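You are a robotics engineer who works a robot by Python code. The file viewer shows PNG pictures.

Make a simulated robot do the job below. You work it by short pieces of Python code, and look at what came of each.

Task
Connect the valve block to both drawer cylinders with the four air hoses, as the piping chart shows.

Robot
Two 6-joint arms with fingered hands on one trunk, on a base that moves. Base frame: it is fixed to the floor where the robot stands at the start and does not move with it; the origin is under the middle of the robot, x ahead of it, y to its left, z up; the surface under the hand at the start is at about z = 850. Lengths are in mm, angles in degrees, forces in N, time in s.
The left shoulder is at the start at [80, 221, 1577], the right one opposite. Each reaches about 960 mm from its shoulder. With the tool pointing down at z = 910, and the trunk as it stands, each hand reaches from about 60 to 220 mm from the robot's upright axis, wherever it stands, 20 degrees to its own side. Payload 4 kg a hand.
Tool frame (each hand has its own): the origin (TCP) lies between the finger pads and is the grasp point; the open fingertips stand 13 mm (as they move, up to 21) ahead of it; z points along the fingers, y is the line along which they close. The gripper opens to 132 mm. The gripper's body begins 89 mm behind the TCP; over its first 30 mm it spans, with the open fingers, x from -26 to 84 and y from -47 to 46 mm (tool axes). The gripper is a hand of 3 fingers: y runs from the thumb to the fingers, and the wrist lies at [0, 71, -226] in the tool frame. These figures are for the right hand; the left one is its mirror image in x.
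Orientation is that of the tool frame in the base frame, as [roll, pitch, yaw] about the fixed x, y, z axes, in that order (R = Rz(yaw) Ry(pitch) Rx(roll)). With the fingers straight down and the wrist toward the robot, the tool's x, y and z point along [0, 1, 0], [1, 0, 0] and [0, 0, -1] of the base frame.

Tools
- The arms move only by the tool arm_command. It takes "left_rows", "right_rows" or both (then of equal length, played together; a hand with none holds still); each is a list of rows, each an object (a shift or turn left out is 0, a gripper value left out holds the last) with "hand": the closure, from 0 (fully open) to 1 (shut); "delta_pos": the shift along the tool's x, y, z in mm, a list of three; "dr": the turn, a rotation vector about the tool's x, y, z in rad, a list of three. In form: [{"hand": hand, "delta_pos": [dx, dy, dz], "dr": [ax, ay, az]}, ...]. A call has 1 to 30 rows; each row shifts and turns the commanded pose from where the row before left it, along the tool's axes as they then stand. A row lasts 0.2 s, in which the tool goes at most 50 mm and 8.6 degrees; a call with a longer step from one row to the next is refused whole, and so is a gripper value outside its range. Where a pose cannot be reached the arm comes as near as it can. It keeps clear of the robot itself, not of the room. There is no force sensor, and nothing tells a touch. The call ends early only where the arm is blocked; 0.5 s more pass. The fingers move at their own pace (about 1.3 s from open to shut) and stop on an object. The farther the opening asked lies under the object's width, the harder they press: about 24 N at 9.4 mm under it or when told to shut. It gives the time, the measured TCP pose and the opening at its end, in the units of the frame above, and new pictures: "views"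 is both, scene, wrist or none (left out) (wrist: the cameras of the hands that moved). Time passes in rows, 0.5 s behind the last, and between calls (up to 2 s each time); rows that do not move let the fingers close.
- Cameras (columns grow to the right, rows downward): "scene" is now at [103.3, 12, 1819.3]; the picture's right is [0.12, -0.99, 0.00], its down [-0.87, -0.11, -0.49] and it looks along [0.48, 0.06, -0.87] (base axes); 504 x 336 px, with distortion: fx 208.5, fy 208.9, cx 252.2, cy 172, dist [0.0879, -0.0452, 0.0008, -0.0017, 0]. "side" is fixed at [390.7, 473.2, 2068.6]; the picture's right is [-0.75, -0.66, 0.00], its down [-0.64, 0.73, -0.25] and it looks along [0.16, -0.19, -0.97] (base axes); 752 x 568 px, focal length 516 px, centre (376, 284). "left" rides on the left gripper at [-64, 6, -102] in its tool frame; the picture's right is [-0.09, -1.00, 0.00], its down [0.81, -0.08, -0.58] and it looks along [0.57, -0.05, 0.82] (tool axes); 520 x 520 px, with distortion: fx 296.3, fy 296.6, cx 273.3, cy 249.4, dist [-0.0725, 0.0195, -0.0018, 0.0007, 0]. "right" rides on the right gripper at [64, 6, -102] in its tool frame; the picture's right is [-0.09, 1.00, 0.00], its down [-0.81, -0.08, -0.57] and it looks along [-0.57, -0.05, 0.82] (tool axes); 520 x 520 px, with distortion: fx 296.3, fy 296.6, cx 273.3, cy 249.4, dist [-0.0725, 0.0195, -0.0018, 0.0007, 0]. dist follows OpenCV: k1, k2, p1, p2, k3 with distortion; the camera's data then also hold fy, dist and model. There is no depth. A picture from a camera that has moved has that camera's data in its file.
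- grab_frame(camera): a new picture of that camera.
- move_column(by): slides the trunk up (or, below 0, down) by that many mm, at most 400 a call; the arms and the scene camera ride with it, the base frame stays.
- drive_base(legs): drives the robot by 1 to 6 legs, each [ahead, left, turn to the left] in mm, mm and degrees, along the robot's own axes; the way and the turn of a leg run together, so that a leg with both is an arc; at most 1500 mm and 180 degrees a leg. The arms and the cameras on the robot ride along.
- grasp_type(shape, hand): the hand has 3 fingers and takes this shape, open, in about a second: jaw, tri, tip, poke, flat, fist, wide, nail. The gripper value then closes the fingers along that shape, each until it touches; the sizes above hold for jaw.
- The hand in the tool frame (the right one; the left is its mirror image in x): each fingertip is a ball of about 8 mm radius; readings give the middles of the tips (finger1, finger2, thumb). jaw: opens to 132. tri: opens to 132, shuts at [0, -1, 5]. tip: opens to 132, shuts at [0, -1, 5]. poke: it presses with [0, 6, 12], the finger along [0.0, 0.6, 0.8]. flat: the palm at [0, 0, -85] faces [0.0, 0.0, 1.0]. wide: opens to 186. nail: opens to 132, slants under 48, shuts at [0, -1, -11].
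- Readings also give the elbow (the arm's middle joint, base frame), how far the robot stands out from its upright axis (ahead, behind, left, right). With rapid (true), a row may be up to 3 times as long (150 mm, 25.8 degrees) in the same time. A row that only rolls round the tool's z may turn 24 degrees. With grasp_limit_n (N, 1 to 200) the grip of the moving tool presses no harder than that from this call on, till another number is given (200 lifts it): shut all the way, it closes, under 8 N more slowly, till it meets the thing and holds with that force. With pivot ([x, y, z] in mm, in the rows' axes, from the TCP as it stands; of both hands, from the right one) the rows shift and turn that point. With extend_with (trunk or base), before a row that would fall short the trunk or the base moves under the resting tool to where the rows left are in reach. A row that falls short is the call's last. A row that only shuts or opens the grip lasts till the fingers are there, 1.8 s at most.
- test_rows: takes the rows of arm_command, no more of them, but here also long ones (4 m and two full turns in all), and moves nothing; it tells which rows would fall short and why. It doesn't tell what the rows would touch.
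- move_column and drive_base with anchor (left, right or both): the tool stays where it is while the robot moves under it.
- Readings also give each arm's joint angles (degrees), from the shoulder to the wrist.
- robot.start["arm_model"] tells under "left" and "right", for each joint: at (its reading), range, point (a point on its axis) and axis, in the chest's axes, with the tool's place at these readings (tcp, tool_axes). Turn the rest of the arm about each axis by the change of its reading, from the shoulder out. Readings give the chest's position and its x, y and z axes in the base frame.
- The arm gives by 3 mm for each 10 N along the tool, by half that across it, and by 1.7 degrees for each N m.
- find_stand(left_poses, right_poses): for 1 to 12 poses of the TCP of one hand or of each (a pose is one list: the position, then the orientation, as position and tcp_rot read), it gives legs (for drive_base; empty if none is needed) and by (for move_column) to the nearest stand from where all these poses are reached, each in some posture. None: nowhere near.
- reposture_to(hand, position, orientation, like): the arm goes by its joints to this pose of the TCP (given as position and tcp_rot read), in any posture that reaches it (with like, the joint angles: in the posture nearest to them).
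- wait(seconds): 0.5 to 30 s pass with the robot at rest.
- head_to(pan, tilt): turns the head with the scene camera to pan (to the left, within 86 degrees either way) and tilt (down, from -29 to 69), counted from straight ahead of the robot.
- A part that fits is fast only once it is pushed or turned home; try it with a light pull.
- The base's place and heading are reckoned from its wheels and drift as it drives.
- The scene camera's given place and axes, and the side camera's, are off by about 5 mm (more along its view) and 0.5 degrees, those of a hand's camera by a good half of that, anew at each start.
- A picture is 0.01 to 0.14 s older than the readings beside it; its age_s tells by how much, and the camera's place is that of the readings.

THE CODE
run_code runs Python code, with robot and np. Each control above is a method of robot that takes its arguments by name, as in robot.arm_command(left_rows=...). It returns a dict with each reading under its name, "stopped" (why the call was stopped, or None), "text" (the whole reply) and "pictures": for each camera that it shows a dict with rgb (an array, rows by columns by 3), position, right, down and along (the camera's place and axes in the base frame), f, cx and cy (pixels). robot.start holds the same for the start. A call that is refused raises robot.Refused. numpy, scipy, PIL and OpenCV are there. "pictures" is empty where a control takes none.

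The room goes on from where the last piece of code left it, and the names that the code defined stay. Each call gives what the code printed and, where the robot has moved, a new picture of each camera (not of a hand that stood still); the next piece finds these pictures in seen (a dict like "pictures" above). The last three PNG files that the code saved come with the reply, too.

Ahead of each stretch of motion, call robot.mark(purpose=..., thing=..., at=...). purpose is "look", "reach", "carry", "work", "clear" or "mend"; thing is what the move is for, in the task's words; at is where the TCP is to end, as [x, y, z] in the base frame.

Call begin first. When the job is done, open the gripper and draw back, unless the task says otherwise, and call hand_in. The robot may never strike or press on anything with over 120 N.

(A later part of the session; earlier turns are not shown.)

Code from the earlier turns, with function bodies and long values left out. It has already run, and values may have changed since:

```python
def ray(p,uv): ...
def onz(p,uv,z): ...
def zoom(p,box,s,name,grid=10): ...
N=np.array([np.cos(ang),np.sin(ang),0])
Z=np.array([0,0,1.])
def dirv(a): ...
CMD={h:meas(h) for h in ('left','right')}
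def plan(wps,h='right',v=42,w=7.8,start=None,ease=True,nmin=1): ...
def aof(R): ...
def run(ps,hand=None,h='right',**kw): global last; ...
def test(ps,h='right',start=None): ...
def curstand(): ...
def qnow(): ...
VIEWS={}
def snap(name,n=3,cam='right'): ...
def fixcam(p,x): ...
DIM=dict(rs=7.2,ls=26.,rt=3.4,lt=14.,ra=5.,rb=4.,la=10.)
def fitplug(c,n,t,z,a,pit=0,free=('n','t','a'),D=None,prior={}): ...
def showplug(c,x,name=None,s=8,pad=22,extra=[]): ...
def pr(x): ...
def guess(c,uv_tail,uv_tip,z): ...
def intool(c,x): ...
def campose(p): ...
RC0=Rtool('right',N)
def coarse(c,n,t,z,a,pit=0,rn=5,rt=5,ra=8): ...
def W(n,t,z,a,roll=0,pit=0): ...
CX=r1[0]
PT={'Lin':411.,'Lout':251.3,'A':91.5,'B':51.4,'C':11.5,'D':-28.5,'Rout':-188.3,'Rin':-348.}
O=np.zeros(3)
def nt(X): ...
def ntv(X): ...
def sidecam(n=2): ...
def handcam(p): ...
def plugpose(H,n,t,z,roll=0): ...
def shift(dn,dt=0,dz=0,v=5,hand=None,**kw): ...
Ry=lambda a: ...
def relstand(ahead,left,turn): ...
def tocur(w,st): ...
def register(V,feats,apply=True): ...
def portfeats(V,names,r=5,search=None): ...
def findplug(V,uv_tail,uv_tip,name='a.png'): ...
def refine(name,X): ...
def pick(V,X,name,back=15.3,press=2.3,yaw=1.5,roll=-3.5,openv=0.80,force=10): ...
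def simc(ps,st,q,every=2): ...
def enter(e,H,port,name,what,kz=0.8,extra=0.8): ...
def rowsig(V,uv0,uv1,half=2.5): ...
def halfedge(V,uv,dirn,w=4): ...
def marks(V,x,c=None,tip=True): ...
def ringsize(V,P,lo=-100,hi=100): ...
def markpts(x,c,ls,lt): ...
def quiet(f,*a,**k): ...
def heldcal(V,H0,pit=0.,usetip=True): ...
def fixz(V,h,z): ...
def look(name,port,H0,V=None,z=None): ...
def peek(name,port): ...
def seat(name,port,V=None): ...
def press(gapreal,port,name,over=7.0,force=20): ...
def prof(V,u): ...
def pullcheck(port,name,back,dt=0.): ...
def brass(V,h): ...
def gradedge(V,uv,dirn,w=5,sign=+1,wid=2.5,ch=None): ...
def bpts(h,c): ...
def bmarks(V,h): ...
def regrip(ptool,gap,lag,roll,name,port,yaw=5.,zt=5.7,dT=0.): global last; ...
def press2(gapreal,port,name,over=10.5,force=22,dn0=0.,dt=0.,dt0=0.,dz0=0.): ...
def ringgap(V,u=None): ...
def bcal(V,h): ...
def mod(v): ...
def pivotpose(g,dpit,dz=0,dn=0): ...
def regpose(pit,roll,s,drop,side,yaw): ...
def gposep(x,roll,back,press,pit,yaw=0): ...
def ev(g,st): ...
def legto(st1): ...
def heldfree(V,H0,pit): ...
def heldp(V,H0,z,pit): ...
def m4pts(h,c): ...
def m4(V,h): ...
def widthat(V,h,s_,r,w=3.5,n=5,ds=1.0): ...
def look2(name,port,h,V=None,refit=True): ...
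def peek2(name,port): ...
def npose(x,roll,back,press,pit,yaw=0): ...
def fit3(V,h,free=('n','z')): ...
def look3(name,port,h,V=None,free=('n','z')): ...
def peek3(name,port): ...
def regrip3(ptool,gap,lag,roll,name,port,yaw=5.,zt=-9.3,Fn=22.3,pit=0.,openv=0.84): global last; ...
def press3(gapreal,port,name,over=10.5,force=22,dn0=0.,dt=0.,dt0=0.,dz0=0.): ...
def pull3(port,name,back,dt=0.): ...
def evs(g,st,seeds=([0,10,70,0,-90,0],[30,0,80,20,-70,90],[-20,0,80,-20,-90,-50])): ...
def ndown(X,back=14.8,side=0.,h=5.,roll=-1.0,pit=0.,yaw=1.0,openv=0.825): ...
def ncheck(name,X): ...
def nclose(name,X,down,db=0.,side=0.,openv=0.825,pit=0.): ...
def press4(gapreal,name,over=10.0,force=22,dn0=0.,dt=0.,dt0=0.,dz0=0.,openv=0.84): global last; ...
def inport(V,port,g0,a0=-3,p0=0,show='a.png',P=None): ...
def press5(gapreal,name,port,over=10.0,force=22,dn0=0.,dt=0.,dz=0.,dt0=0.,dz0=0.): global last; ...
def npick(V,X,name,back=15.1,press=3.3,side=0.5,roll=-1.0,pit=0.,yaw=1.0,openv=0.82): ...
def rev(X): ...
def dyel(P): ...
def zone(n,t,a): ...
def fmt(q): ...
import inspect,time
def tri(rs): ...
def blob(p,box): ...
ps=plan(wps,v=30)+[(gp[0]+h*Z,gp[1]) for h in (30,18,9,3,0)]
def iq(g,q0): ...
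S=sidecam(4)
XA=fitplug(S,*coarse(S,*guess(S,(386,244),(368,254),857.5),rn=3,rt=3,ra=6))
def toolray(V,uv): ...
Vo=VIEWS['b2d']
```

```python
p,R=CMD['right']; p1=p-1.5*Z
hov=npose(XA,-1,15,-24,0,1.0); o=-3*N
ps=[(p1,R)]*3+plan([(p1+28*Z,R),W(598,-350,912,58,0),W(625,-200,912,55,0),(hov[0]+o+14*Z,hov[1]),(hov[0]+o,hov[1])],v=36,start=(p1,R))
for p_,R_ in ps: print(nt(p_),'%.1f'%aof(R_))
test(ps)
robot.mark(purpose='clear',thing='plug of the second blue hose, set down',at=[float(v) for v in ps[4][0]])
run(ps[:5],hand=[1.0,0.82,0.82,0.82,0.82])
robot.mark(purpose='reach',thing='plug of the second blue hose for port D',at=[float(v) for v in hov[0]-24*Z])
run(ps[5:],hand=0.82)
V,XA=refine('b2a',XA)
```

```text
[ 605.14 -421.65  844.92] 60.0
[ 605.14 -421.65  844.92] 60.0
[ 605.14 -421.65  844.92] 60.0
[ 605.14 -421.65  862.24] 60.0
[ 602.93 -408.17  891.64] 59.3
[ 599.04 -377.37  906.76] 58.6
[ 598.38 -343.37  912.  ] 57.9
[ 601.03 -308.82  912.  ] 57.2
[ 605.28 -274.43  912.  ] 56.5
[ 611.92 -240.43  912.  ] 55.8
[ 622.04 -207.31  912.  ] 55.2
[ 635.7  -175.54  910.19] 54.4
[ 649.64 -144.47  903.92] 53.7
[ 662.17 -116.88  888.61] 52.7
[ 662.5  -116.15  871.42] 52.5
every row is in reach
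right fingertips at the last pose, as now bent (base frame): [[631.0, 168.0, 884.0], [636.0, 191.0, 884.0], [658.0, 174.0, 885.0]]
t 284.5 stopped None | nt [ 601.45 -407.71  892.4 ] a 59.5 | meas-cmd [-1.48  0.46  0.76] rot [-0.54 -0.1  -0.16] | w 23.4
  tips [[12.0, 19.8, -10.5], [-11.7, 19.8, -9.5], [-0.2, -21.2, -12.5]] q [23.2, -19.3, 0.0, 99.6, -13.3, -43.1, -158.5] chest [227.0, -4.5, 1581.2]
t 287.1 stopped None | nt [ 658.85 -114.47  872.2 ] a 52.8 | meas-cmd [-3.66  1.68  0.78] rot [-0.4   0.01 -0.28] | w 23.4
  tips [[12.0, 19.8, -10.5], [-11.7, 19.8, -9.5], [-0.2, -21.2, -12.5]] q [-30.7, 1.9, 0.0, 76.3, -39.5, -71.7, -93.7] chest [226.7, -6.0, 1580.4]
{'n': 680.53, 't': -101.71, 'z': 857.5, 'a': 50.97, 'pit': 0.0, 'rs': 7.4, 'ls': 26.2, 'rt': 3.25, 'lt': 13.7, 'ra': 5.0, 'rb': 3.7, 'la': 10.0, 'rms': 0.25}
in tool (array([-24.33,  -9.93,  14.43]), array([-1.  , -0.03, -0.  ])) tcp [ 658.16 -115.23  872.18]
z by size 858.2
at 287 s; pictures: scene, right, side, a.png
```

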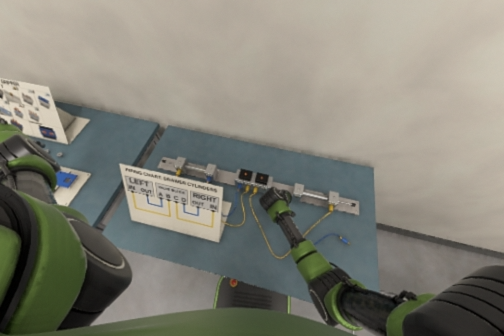

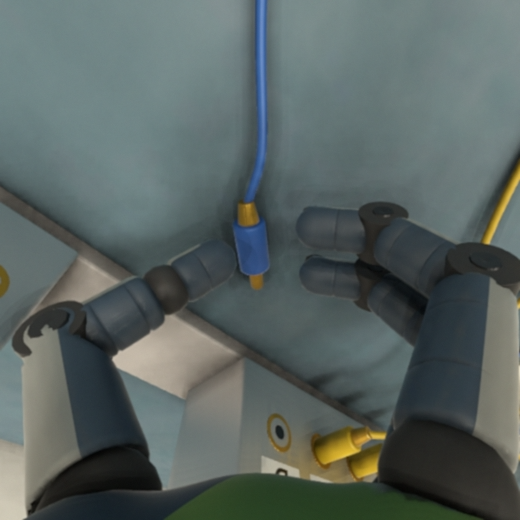

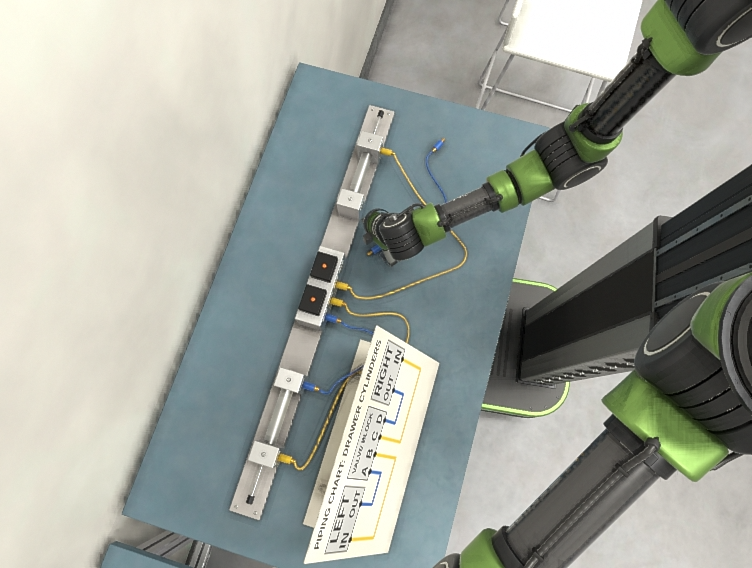

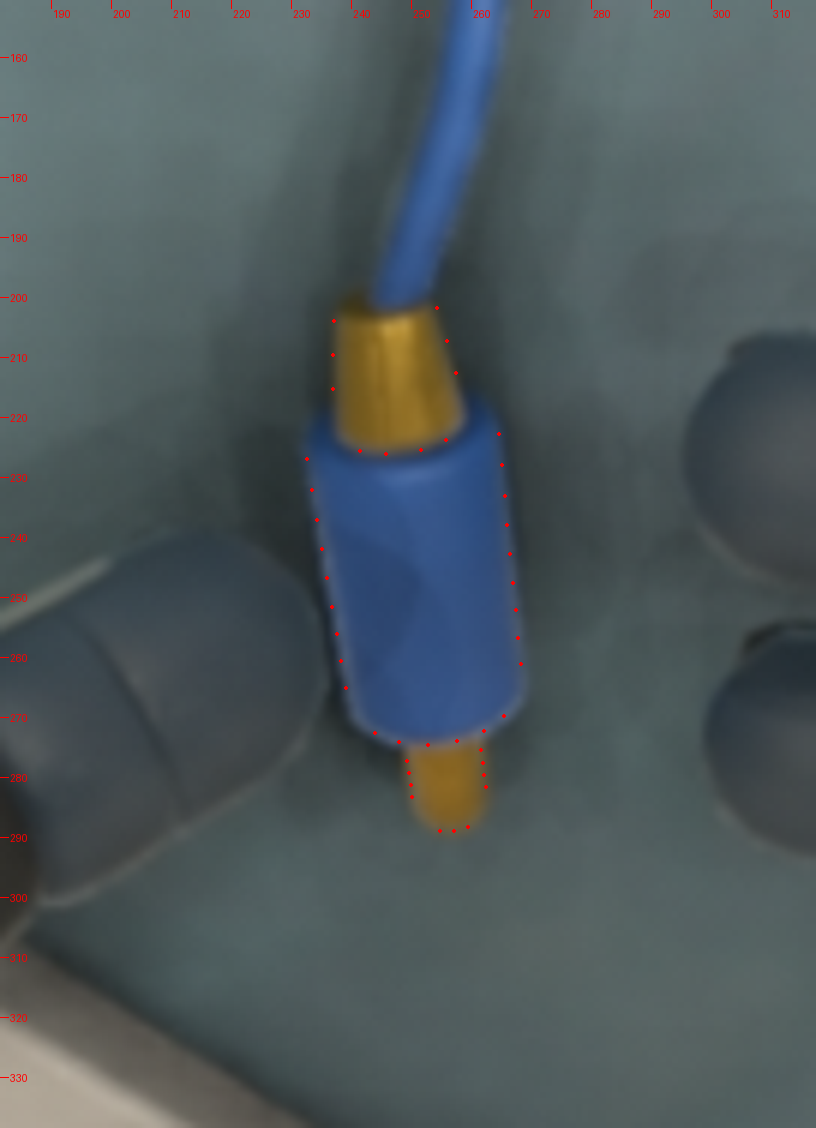

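```python
CMD['right']=campose(V)
g=npose(XA,-1,15.1,0,0,1.0); o=0.5*dirv(XA['a']+90)
ps=plan([(g[0]+o+20*Z,g[1]),(g[0]+o+12*Z,g[1]),(g[0]+o+4*Z,g[1])],v=9,w=3,ease=False)
for p,R in ps: print(nt(p))
run(ps,hand=0.82)
V,x2=ncheck('b2a2',XA)
```

```text
[ 665.29 -113.57  871.1 ]
[ 669.85 -112.51  866.27]
[ 669.85 -112.51  858.84]
[ 669.85 -112.51  851.42]
t 288.3 stopped None | nt [ 670.48 -112.58  852.2 ] a 52.1 | meas-cmd [ 0.64 -0.07  0.78] rot [ 0.3   0.2  -0.11] | w 23.4
  tips [[12.0, 19.8, -10.5], [-11.7, 19.8, -9.5], [-0.2, -21.2, -12.5]] q [-30.4, 5.0, 0.0, 68.9, -41.2, -68.7, -90.2] chest [227.1, -4.8, 1581.3]
tcp [ 671.69 -111.54  851.53] F in tool (array([-14.87,  -1.84,  -6.04]), array([-1.  , -0.02, -0.  ])) | by size z 858.3 [-14.3   -1.75  -6.83]
at 288 s; pictures: scene, right, side, a.png
```

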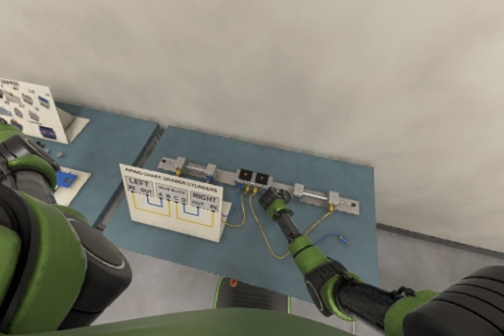

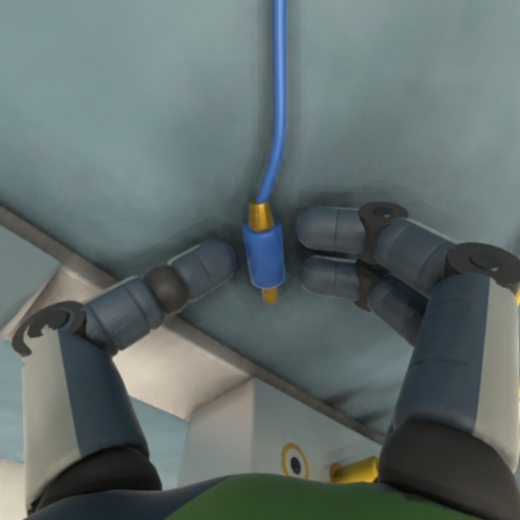

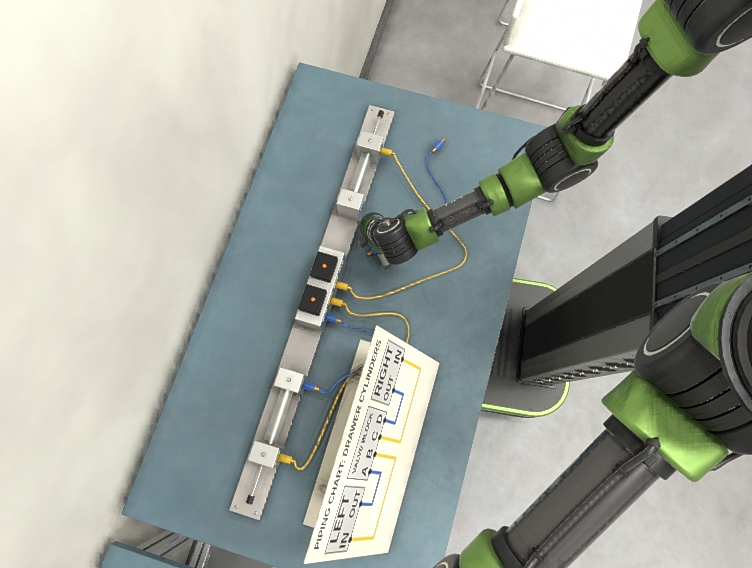

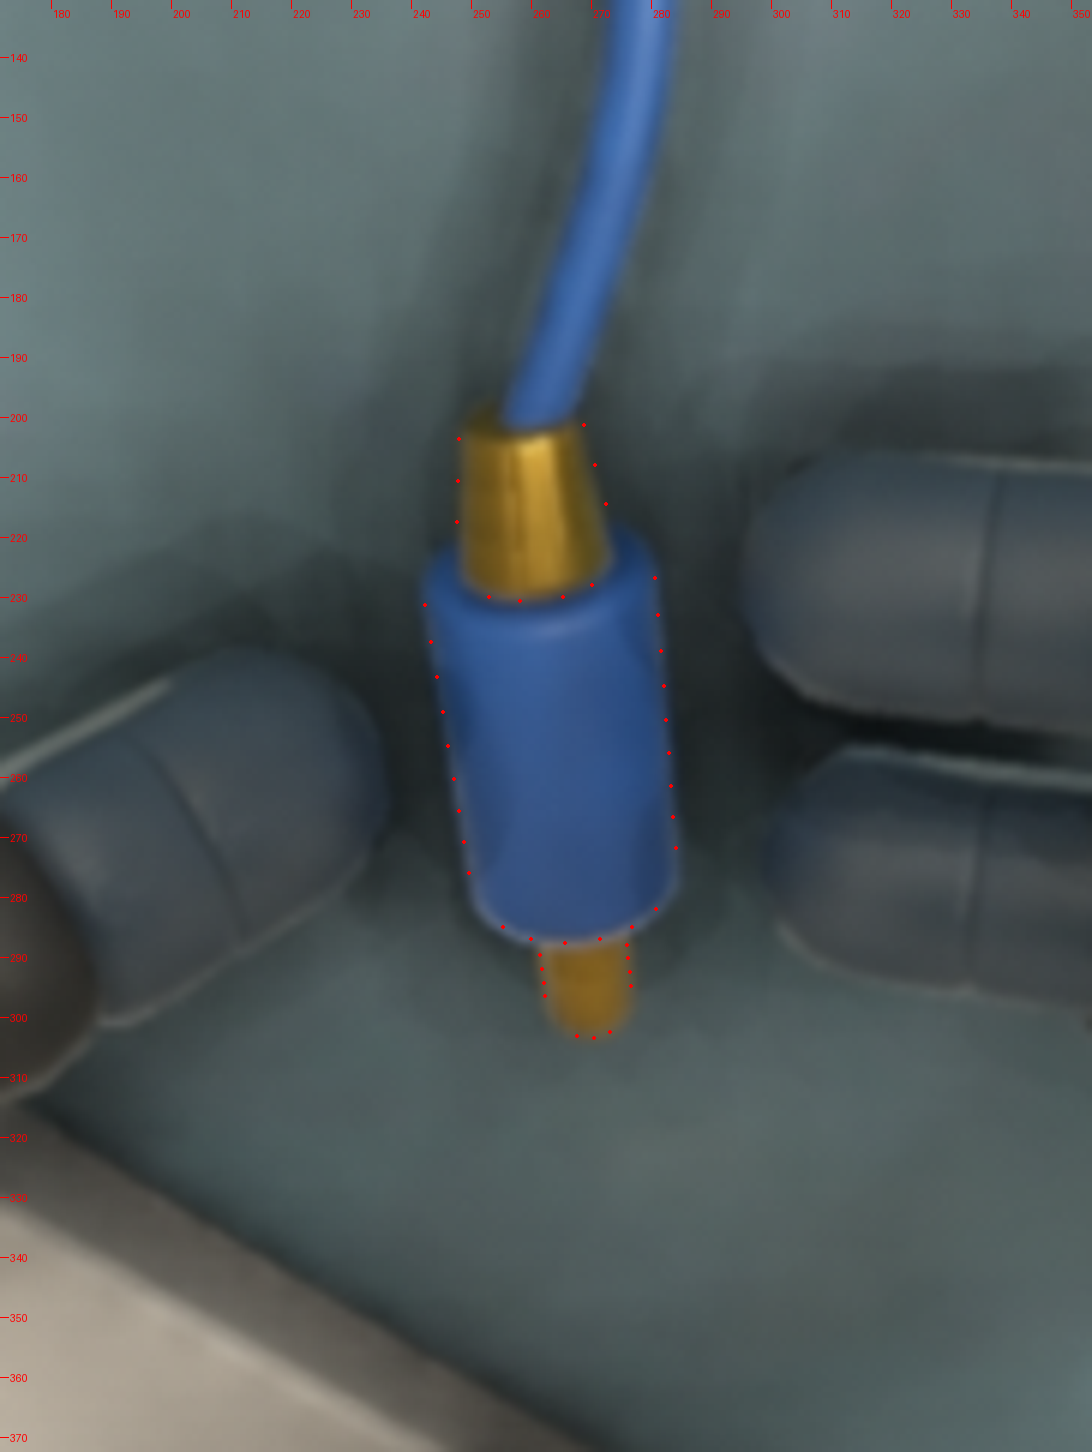

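```python
V,H=nclose('b2ac',XA,7.0,db=0.8,side=-0.3,openv=0.82)
cw=fixcam(V,CX); x3=fitplug(cw,x2['n'],x2['t'],857.5,x2['a']); pr(x3); print(nt(campose(V)[0]),intool('b2ac',x3))
```

```text
t 289.1 stopped None | nt [ 670.82 -113.51  846.9 ] a 51.9 | meas-cmd [ 1.24 -0.19  2.48] rot [ 0.7  -0.1   0.09] | w 24.3
  tips [[12.0, 19.8, -10.5], [-11.7, 19.8, -9.5], [-0.1, -20.3, -13.9]] q [-30.4, 5.2, 0.0, 67.7, -41.8, -67.8, -89.4] chest [226.2, -4.2, 1581.2]
t 289.9 stopped None | nt [ 672.32 -112.9   848.  ] a 51.9 | meas-cmd [2.75 0.42 3.58] rot [ 0.7  -0.2   0.09] | w 11.4
  tips [[12.0, 13.3, -9.9], [-11.8, 12.6, -9.7], [-0.8, -14.7, -12.7]] q [-30.4, 5.2, 0.0, 67.8, -41.7, -67.8, -89.4] chest [226.3, -3.8, 1581.1]
{'n': 16.44, 't': -2.11, 'z': 8.46, 'a': -1.32, 'pit': 0.0} marks [208.83 236.94 294.98 308.93] res [ 0.44 -0.54 -0.54  0.69]
{'n': 681.56, 't': -103.77, 'z': 857.5, 'a': 50.21, 'pit': 0.0, 'rs': 7.4, 'ls': 26.2, 'rt': 3.25, 'lt': 13.7, 'ra': 5.0, 'rb': 3.7, 'la': 10.0, 'rms': 0.39}
[ 671.23 -113.88  847.21] (array([-14.35,  -1.83, -10.27]), array([-1.  , -0.03,  0.  ]))
at 290 s; pictures: scene, right, side, a.png
```

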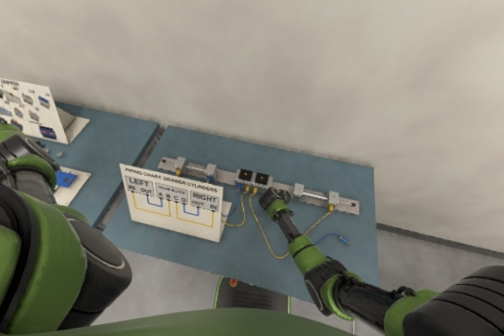

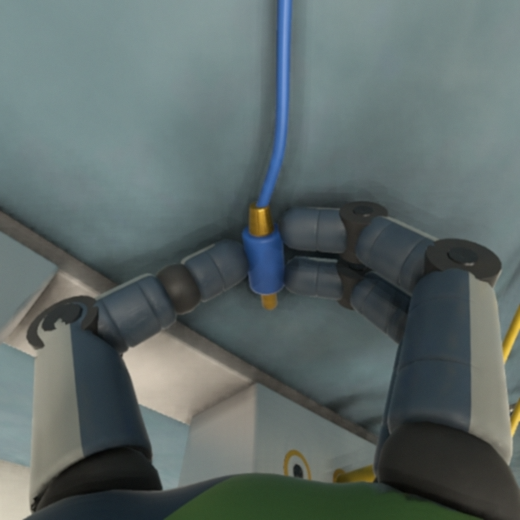

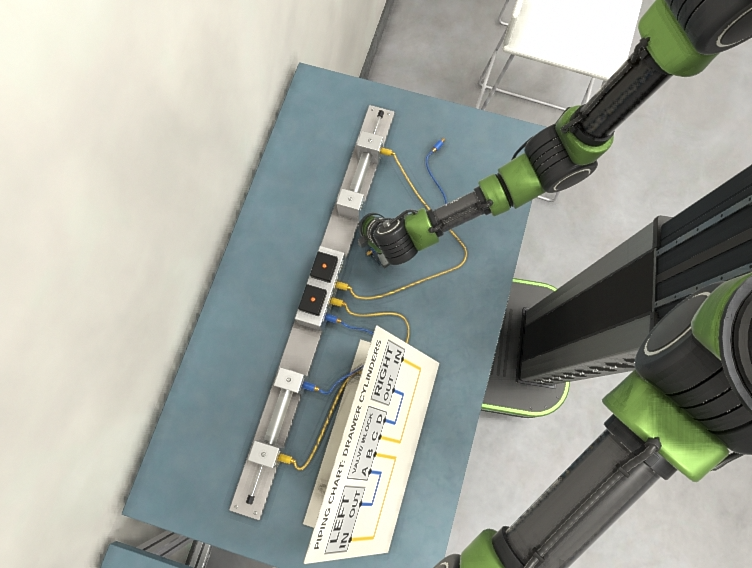

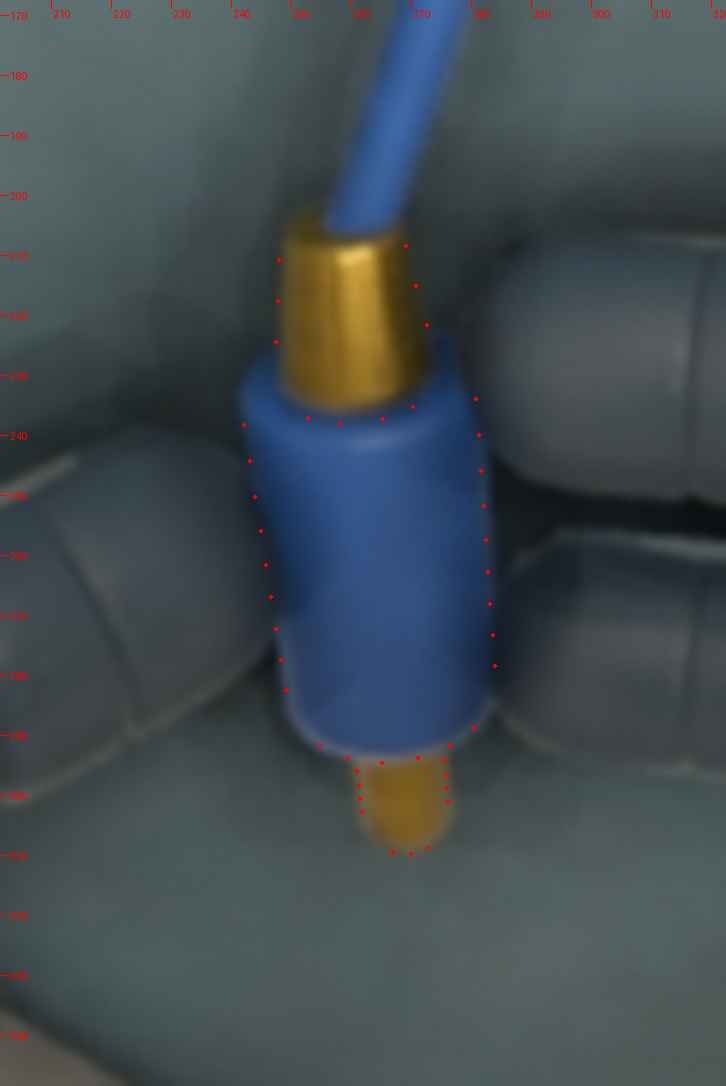

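```python
m4y=m4
def m4b(V,h):
    c=handcam(V); p=m4pts(h,c); dd=p[3]-p[0]; rgb=V['rgb'].astype(float); br=(rgb[...,2]-rgb[...,0])/(rgb.sum(2)+30)*200
    return np.array([gradedge(V,p[0],dd,6,+1),gradedge(V,p[1],dd,6,+1,2.5,ch=br),gradedge(V,p[2],dd,4,-1,2.5,ch=br),gradedge(V,p[3],dd,4,-1,1.2,ch=rgb[...,0]-rgb[...,2])])
def handH(name,x):
    F,d=intool(name,x); f=nt(O+RC0@F); dd=ntv(RC0@d); return dict(DIM,n=f[0],t=f[1],z=f[2],a=np.degrees(np.arctan2(dd[1],dd[0])),pit=np.degrees(np.arcsin(dd[2])))
for nm,x_ in (('b2a',XA),('b2a2',x2),('b2ac',x3)):
    Vv=VIEWS[nm]; h=handH(nm,x_); c=handcam(Vv); pr(h)
    print(nm,'model',m4pts(h,c)[:,1].round(2),'blue',(m4b(Vv,h)[:,1]-m4pts(h,c)[:,1]).round(2),'yellow',(m4y(Vv,h)[:,1]-m4pts(h,c)[:,1]).round(2))
    y=fitplug(c,h['n'],h['t'],h['z'],h['a'],free=('n','t','a','z')); pr(y)
```

```text
{'rs': 7.4, 'ls': 26.2, 'rt': 3.25, 'lt': 13.7, 'ra': 5.0, 'rb': 3.7, 'la': 10.0, 'n': 24.33, 't': -9.93, 'z': -14.43, 'a': -1.63, 'pit': 0.05}
b2a model [202.67 225.86 274.43 289.03] blue [ 0.99  0.03  0.11 -0.29] yellow [ 0.99  0.8   1.35 -0.29]
{'n': 23.82, 't': -9.82, 'z': -13.7, 'a': -1.68, 'pit': 0.0, 'rs': 7.4, 'ls': 26.2, 'rt': 3.25, 'lt': 13.7, 'ra': 5.0, 'rb': 3.7, 'la': 10.0, 'rms': 0.23}
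{'rs': 7.4, 'ls': 26.2, 'rt': 3.25, 'lt': 13.7, 'ra': 5.0, 'rb': 3.7, 'la': 10.0, 'n': 14.87, 't': -1.84, 'z': 6.04, 'a': -0.94, 'pit': 0.2}
b2a2 model [202.27 230.34 287.47 303.39] blue [ 1.57  0.07  0.37 -0.43] yellow [ 1.57  0.92  1.39 -0.43]
{'n': 14.16, 't': -1.73, 'z': 6.95, 'a': -0.97, 'pit': 0.0, 'rs': 7.4, 'ls': 26.2, 'rt': 3.25, 'lt': 13.7, 'ra': 5.0, 'rb': 3.7, 'la': 10.0, 'rms': 0.21}
{'rs': 7.4, 'ls': 26.2, 'rt': 3.25, 'lt': 13.7, 'ra': 5.0, 'rb': 3.7, 'la': 10.0, 'n': 14.35, 't': -1.83, 'z': 10.27, 'a': -1.82, 'pit': -0.13}
b2ac model [206.69 235.59 293.79 309.42] blue [ 2.04  0.39  0.26 -0.49] yellow [ 2.04  1.27  1.19 -0.49]
{'n': 14.69, 't': -1.87, 'z': 9.89, 'a': -1.76, 'pit': 0.0, 'rs': 7.4, 'ls': 26.2, 'rt': 3.25, 'lt': 13.7, 'ra': 5.0, 'rb': 3.7, 'la': 10.0, 'rms': 0.42}
at 290 s; pictures: none, as the robot has not moved
```

```python
m4=m4b; CAL=np.array([1.8,0.25,0.3,-0.45])
exec(inspect.getsource(fit3).replace("cal=np.array([-0.45,-1.35,0,-0.15])","cal=CAL"))
exec(inspect.getsource(inport).replace("cal=np.array([-0.45,-1.35,0])","cal=CAL[:3]"))
V=VIEWS['b2ac']; H=fit3(V,dict(H,n=15,z=9.7)); H=fit3(V,dict(H,z=9.7),free=('n',))
p0,R0=campose(V); CMD['right']=(p0-2*Z,R0)
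goal=plugpose(H,709,PT['D'],899,-27); print(nt(goal[0]),aof(goal[1]),ev(goal,curstand()))
wps=[(p0+26*Z,R0),W(673,-78,893,26,-14),(goal[0]-7*N+1*Z,goal[1]),goal]
ps=[(p0+3*Z,R0)]+plan(wps,v=30,start=(p0+3*Z,R0))
for p,R in ps: print(nt(p),'%.1f'%aof(R),'tip',nt(p+R@np.array([-29,-2,-10])))
test(ps); q=simc(ps,curstand(),qnow(),every=4)
```

```text
{'n': 14.68, 't': -1.9, 'z': 9.92, 'a': -1.66, 'pit': 0.0} marks [208.77 236.01 294.05 308.93] res [ 0.02 -0.02 -0.01  0.01]
{'n': 14.83, 't': -1.92, 'z': 9.7, 'a': -1.63, 'pit': 0.0} marks [208.77 236.01 294.05 308.93] res [ 0.13  0.01 -0.1  -0.11]
[694.12 -21.46 891.04] 1.4565509150635245 (np.float64(142.9726716725388), array([-25.22,  14.49,  64.93, -11.53, -85.95, -57.12]))
[ 671.23 -113.88  850.21] 52.0 tip [690.7  -92.32 860.27]
[ 671.23 -113.88  864.05] 52.0 tip [690.7  -92.32 874.1 ]
[ 671.2  -112.28  879.23] 47.7 tip [692.47 -92.55 889.4 ]
[ 671.21 -105.09  886.16] 41.3 tip [694.88 -88.32 896.32]
[671.52 -94.34 890.69] 34.9 tip [697.26 -80.77 900.6 ]
[672.42 -82.46 892.82] 28.5 tip [699.84 -72.28 902.27]
[674.22 -70.47 892.99] 22.2 tip [702.77 -63.9  902.29]
[677.11 -55.2  892.88] 15.8 tip [706.28 -52.36 902.15]
[681.02 -38.87 892.63] 9.4 tip [710.39 -39.81 901.64]
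[685.84 -24.35 892.18] 3.0 tip [715.   -29.05 900.71]
[694.12 -21.46 891.04] 1.5 tip [723.17 -27.05 899.42]
every row is in reach
right fingertips at the last pose, as now bent (base frame): [[622.0, 278.0, 906.0], [644.0, 289.0, 906.0], [645.0, 260.0, 896.0]]
0 [ 671. -114.  850.] [-30.   5.  68. -41. -68. -91.] err 0.1 clear 134
4 [672. -94. 891.] [-27.   8.  74. -31. -83. -86.] err 0.0 clear 135
8 [681. -39. 893.] [-26.  12.  68. -16. -87. -64.] err 0.0 clear 138
10 [694. -21. 891.] [-25.  14.  65. -12. -86. -57.] err 0.2 clear 143
min clear 133
at 290 s; pictures: scene, side
```

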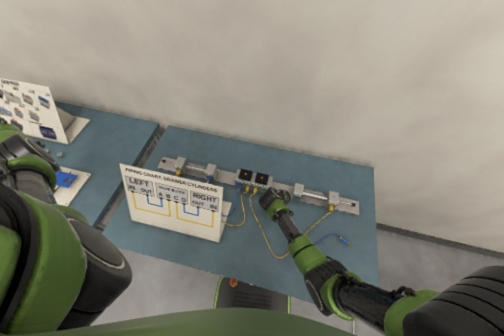

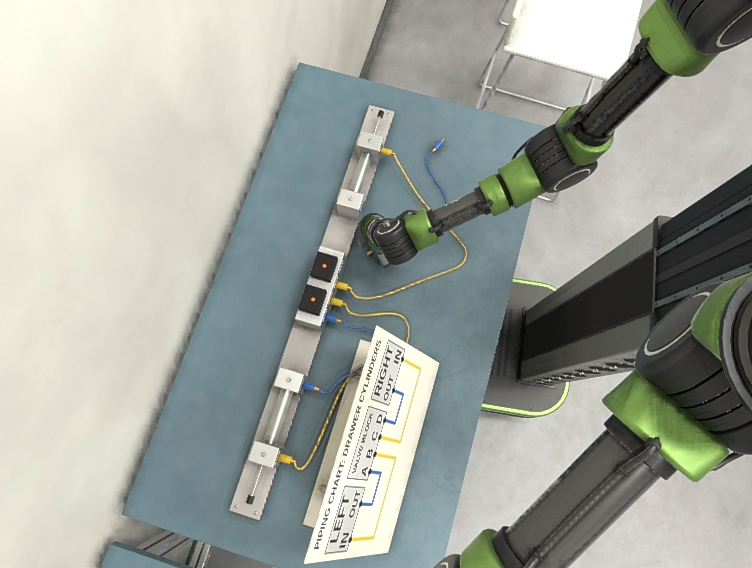

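```python
robot.mark(purpose='carry',thing='blue hose plug to port D',at=[float(v) for v in goal[0]])
run(ps,grasp_limit_n=12)
V,H,e=look3('d1','D',H)
```

```text
t 292.7 stopped None | nt [694.35 -20.4  891.6 ] a 1.6 | meas-cmd [0.23 1.06 0.56] rot [-0.11  0.54  0.13] | w 12.9
  tips [[11.3, 12.9, -11.4], [-12.0, 12.5, -10.7], [0.0, -14.2, -14.6]] q [-25.4, 13.9, 0.0, 65.3, -11.0, -85.8, -57.1] chest [228.8, -4.3, 1581.0]
{'n': 13.7, 't': -1.59, 'z': 12.31, 'a': -2.33, 'pit': 0.0} marks [209.41 237.13 296.38 311.54] res [-0.08  0.11  0.08 -0.11]
port [732.35 -29.56 897.37] in tool [-38.34  -4.42 -11.66] ring px [266.95 323.39] sd 0.027 dir deg [-0.49 -0.9 ] tip-hole [-11.02   1.42   1.58]
at 293 s; pictures: scene, right, side, a.png
```

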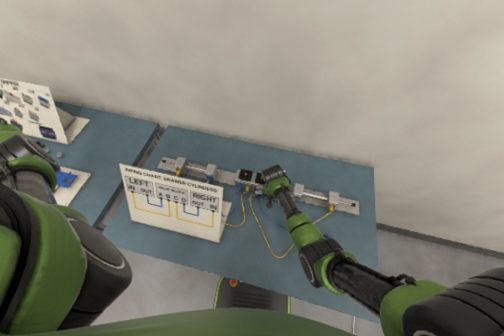

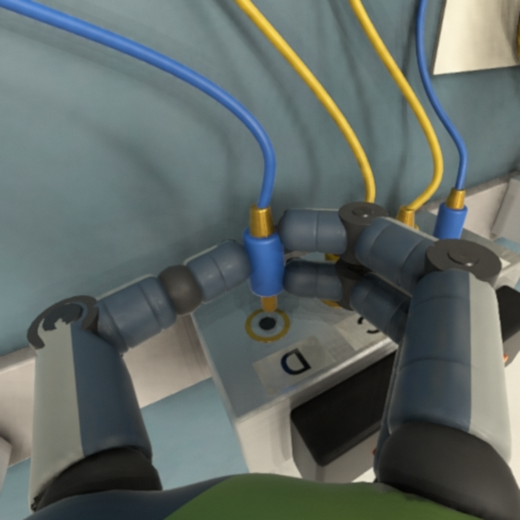

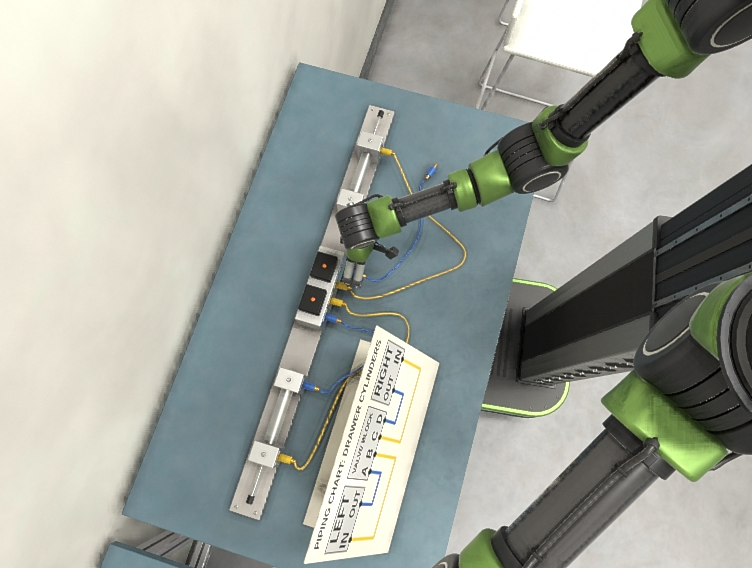

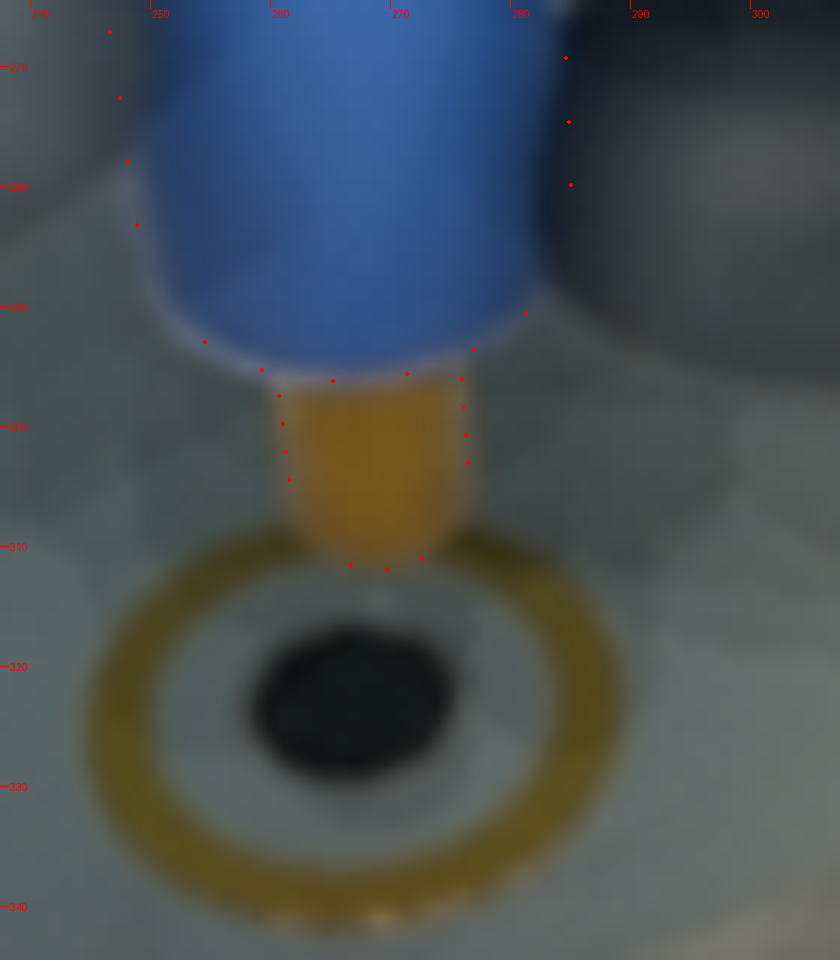

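```python
shift(8.0,-1.5,-1.35)
V,H2,e=look3('d2','D',dict(H,z=12.0),free=('n',))
```

```text
t 293.9 stopped None | nt [702.93 -21.93 889.4 ] a 1.7 | meas-cmd [ 0.8   1.03 -0.29] rot [-0.21  0.5  -0.  ] | w 12.9
  tips [[11.3, 12.9, -11.4], [-12.0, 12.5, -10.7], [0.0, -14.2, -14.6]] q [-24.7, 15.1, 0.0, 63.3, -11.1, -84.9, -57.7] chest [228.4, -4.5, 1581.0]
{'n': 13.92, 't': -1.6, 'z': 12.0, 'a': -2.27, 'pit': 0.0} marks [209.43 237.12 296.52 311.36] res [ 0.06  0.17 -0.21 -0.11]
port [732.29 -28.13 897.65] in tool [-30.66  -2.18 -12.23] ring px [270.05 312.61] sd 0.018 dir deg [-0.34 -0.78] tip-hole [-3.07  0.05 -0.2 ]
at 294 s; pictures: scene, right, side, a.png
```

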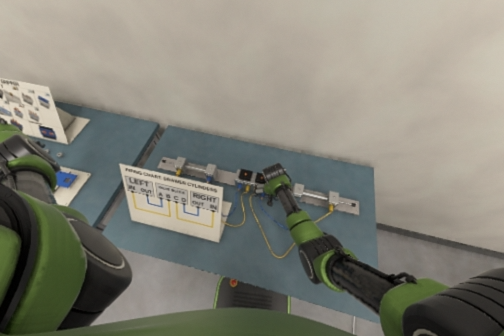

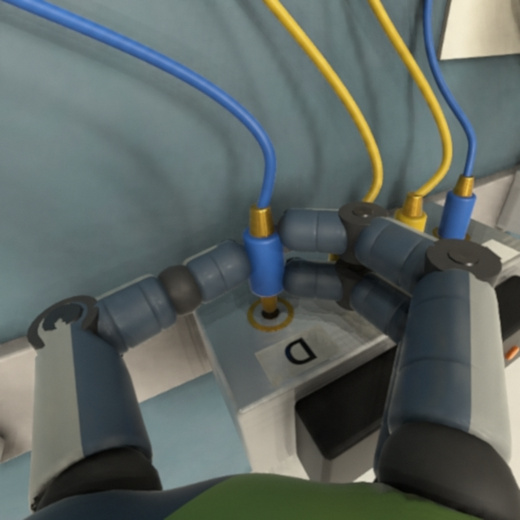

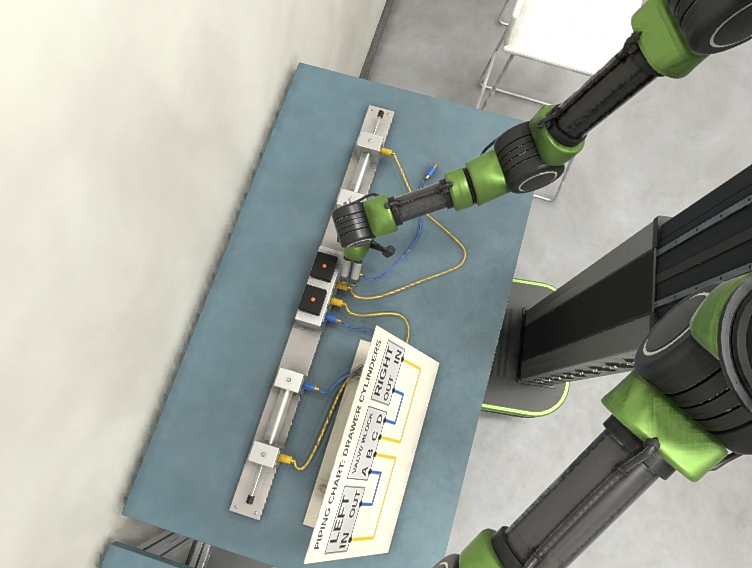

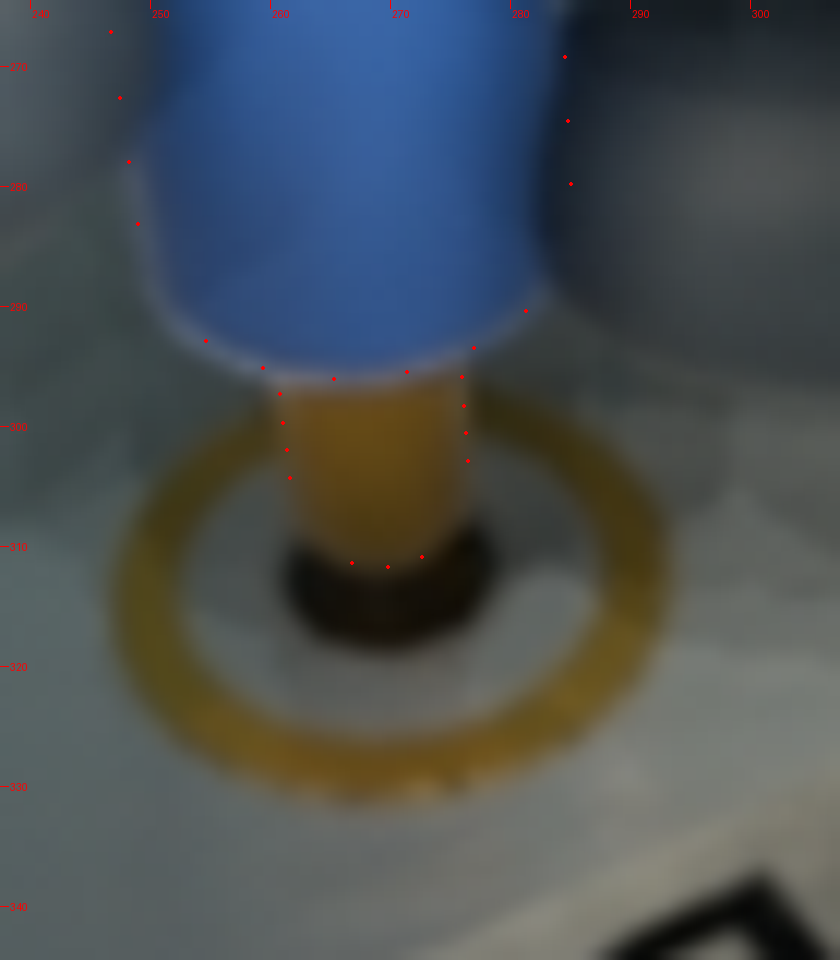

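```python
H=H2
robot.mark(purpose='work',thing='blue hose plug into port D',at=[float(v) for v in CMD['right'][0]+10*N])
shift(6.5,0.1,0.35,v=3.3)
V=peek3('d3','D')
```

```text
t 294.8 stopped None | nt [707.62 -21.84 889.7 ] a 1.6 | meas-cmd [-1.    1.03 -0.34] rot [-0.21  0.45  0.09] | w 12.9
  tips [[11.3, 12.9, -11.4], [-12.0, 12.5, -10.7], [0.0, -14.2, -14.6]] q [-24.3, 15.9, 0.0, 62.4, -11.2, -84.6, -58.1] chest [227.6, -2.9, 1581.5]
port in tool [-25.84  -1.84 -11.33] ring px [269.72 303.49] marks [260.5 208.3 263.  236.1 268.5 296.8 269.5 308.7]
at 295 s; pictures: scene, right, side, a.png
```

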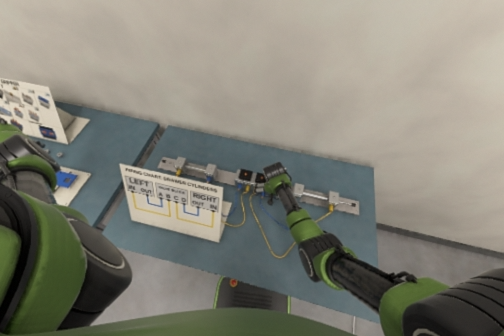

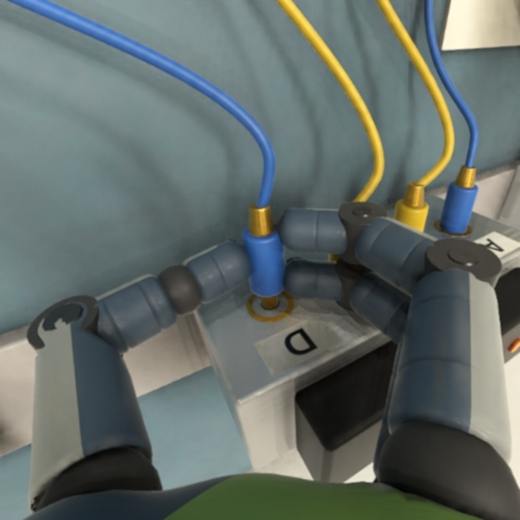

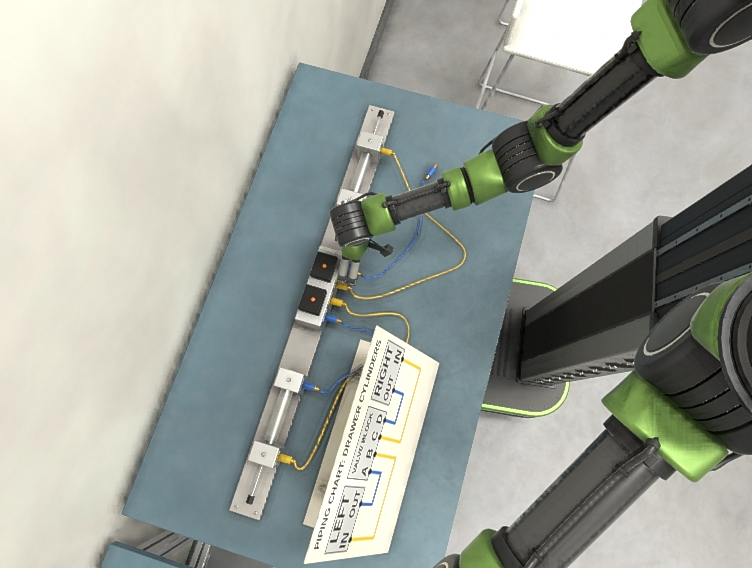

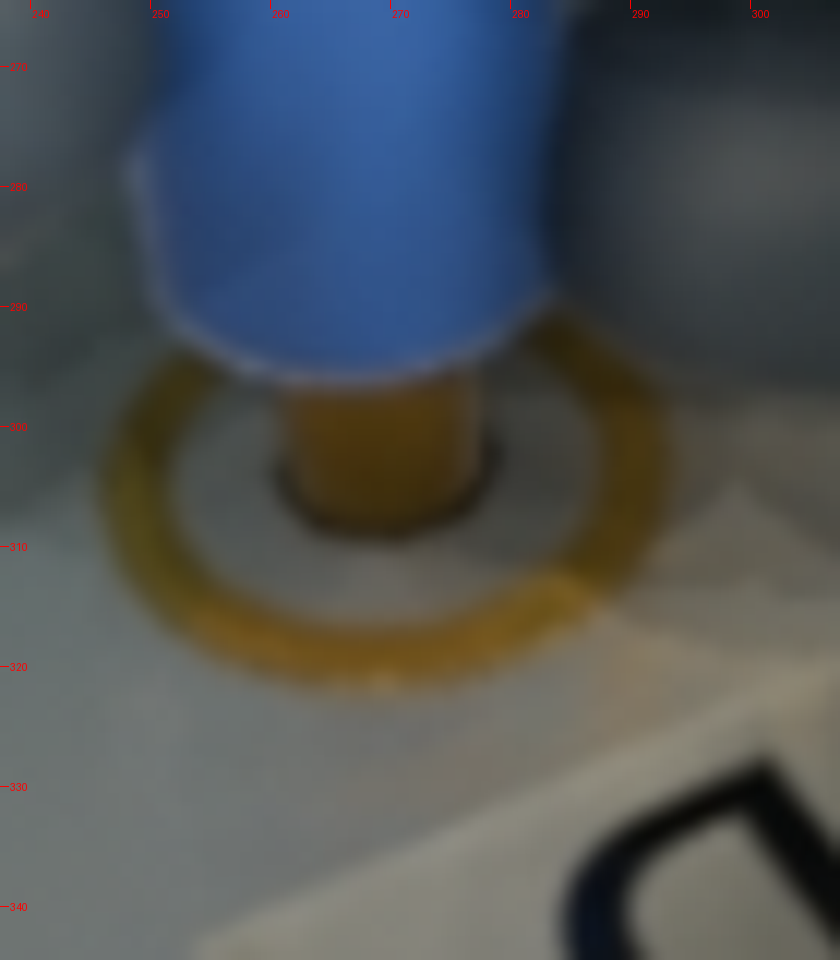

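```python
shift(7.6,0.2,0.3,v=2.6)
V=peek3('d4','D')
h,d=inport(V,'D',6.0,-2,0,show='b.png')
```

```text
t 296.0 stopped None | nt [711.47 -21.89 888.7 ] a 1.6 | meas-cmd [-4.75  0.77 -1.64] rot [-0.11  0.45  0.09] | w 11.6
  tips [[11.3, 12.9, -11.4], [-12.8, 12.2, -11.2], [0.0, -15.6, -12.8]] q [-24.0, 17.0, 0.0, 60.7, -11.2, -83.9, -58.3] chest [225.4, -4.8, 1580.7]
port in tool [-20.82  -1.42 -11.32] ring px [269.5 295.1] marks [260.2 205.7 262.7 233.6 268.3 295.6 270.  313.5]
port in tool [-20.61  -1.38 -11.52] sd 0.15 gap 5.3 {'n': 15.3, 't': -1.3, 'z': 10.9, 'a': -0.8, 'pit': 6.4} tilt vs port (T,Z) deg [-1.9  5.5] res [ 0.06 -0.01 -0.1 ]
at 296 s; pictures: scene, right, side, a.png, b.png
```

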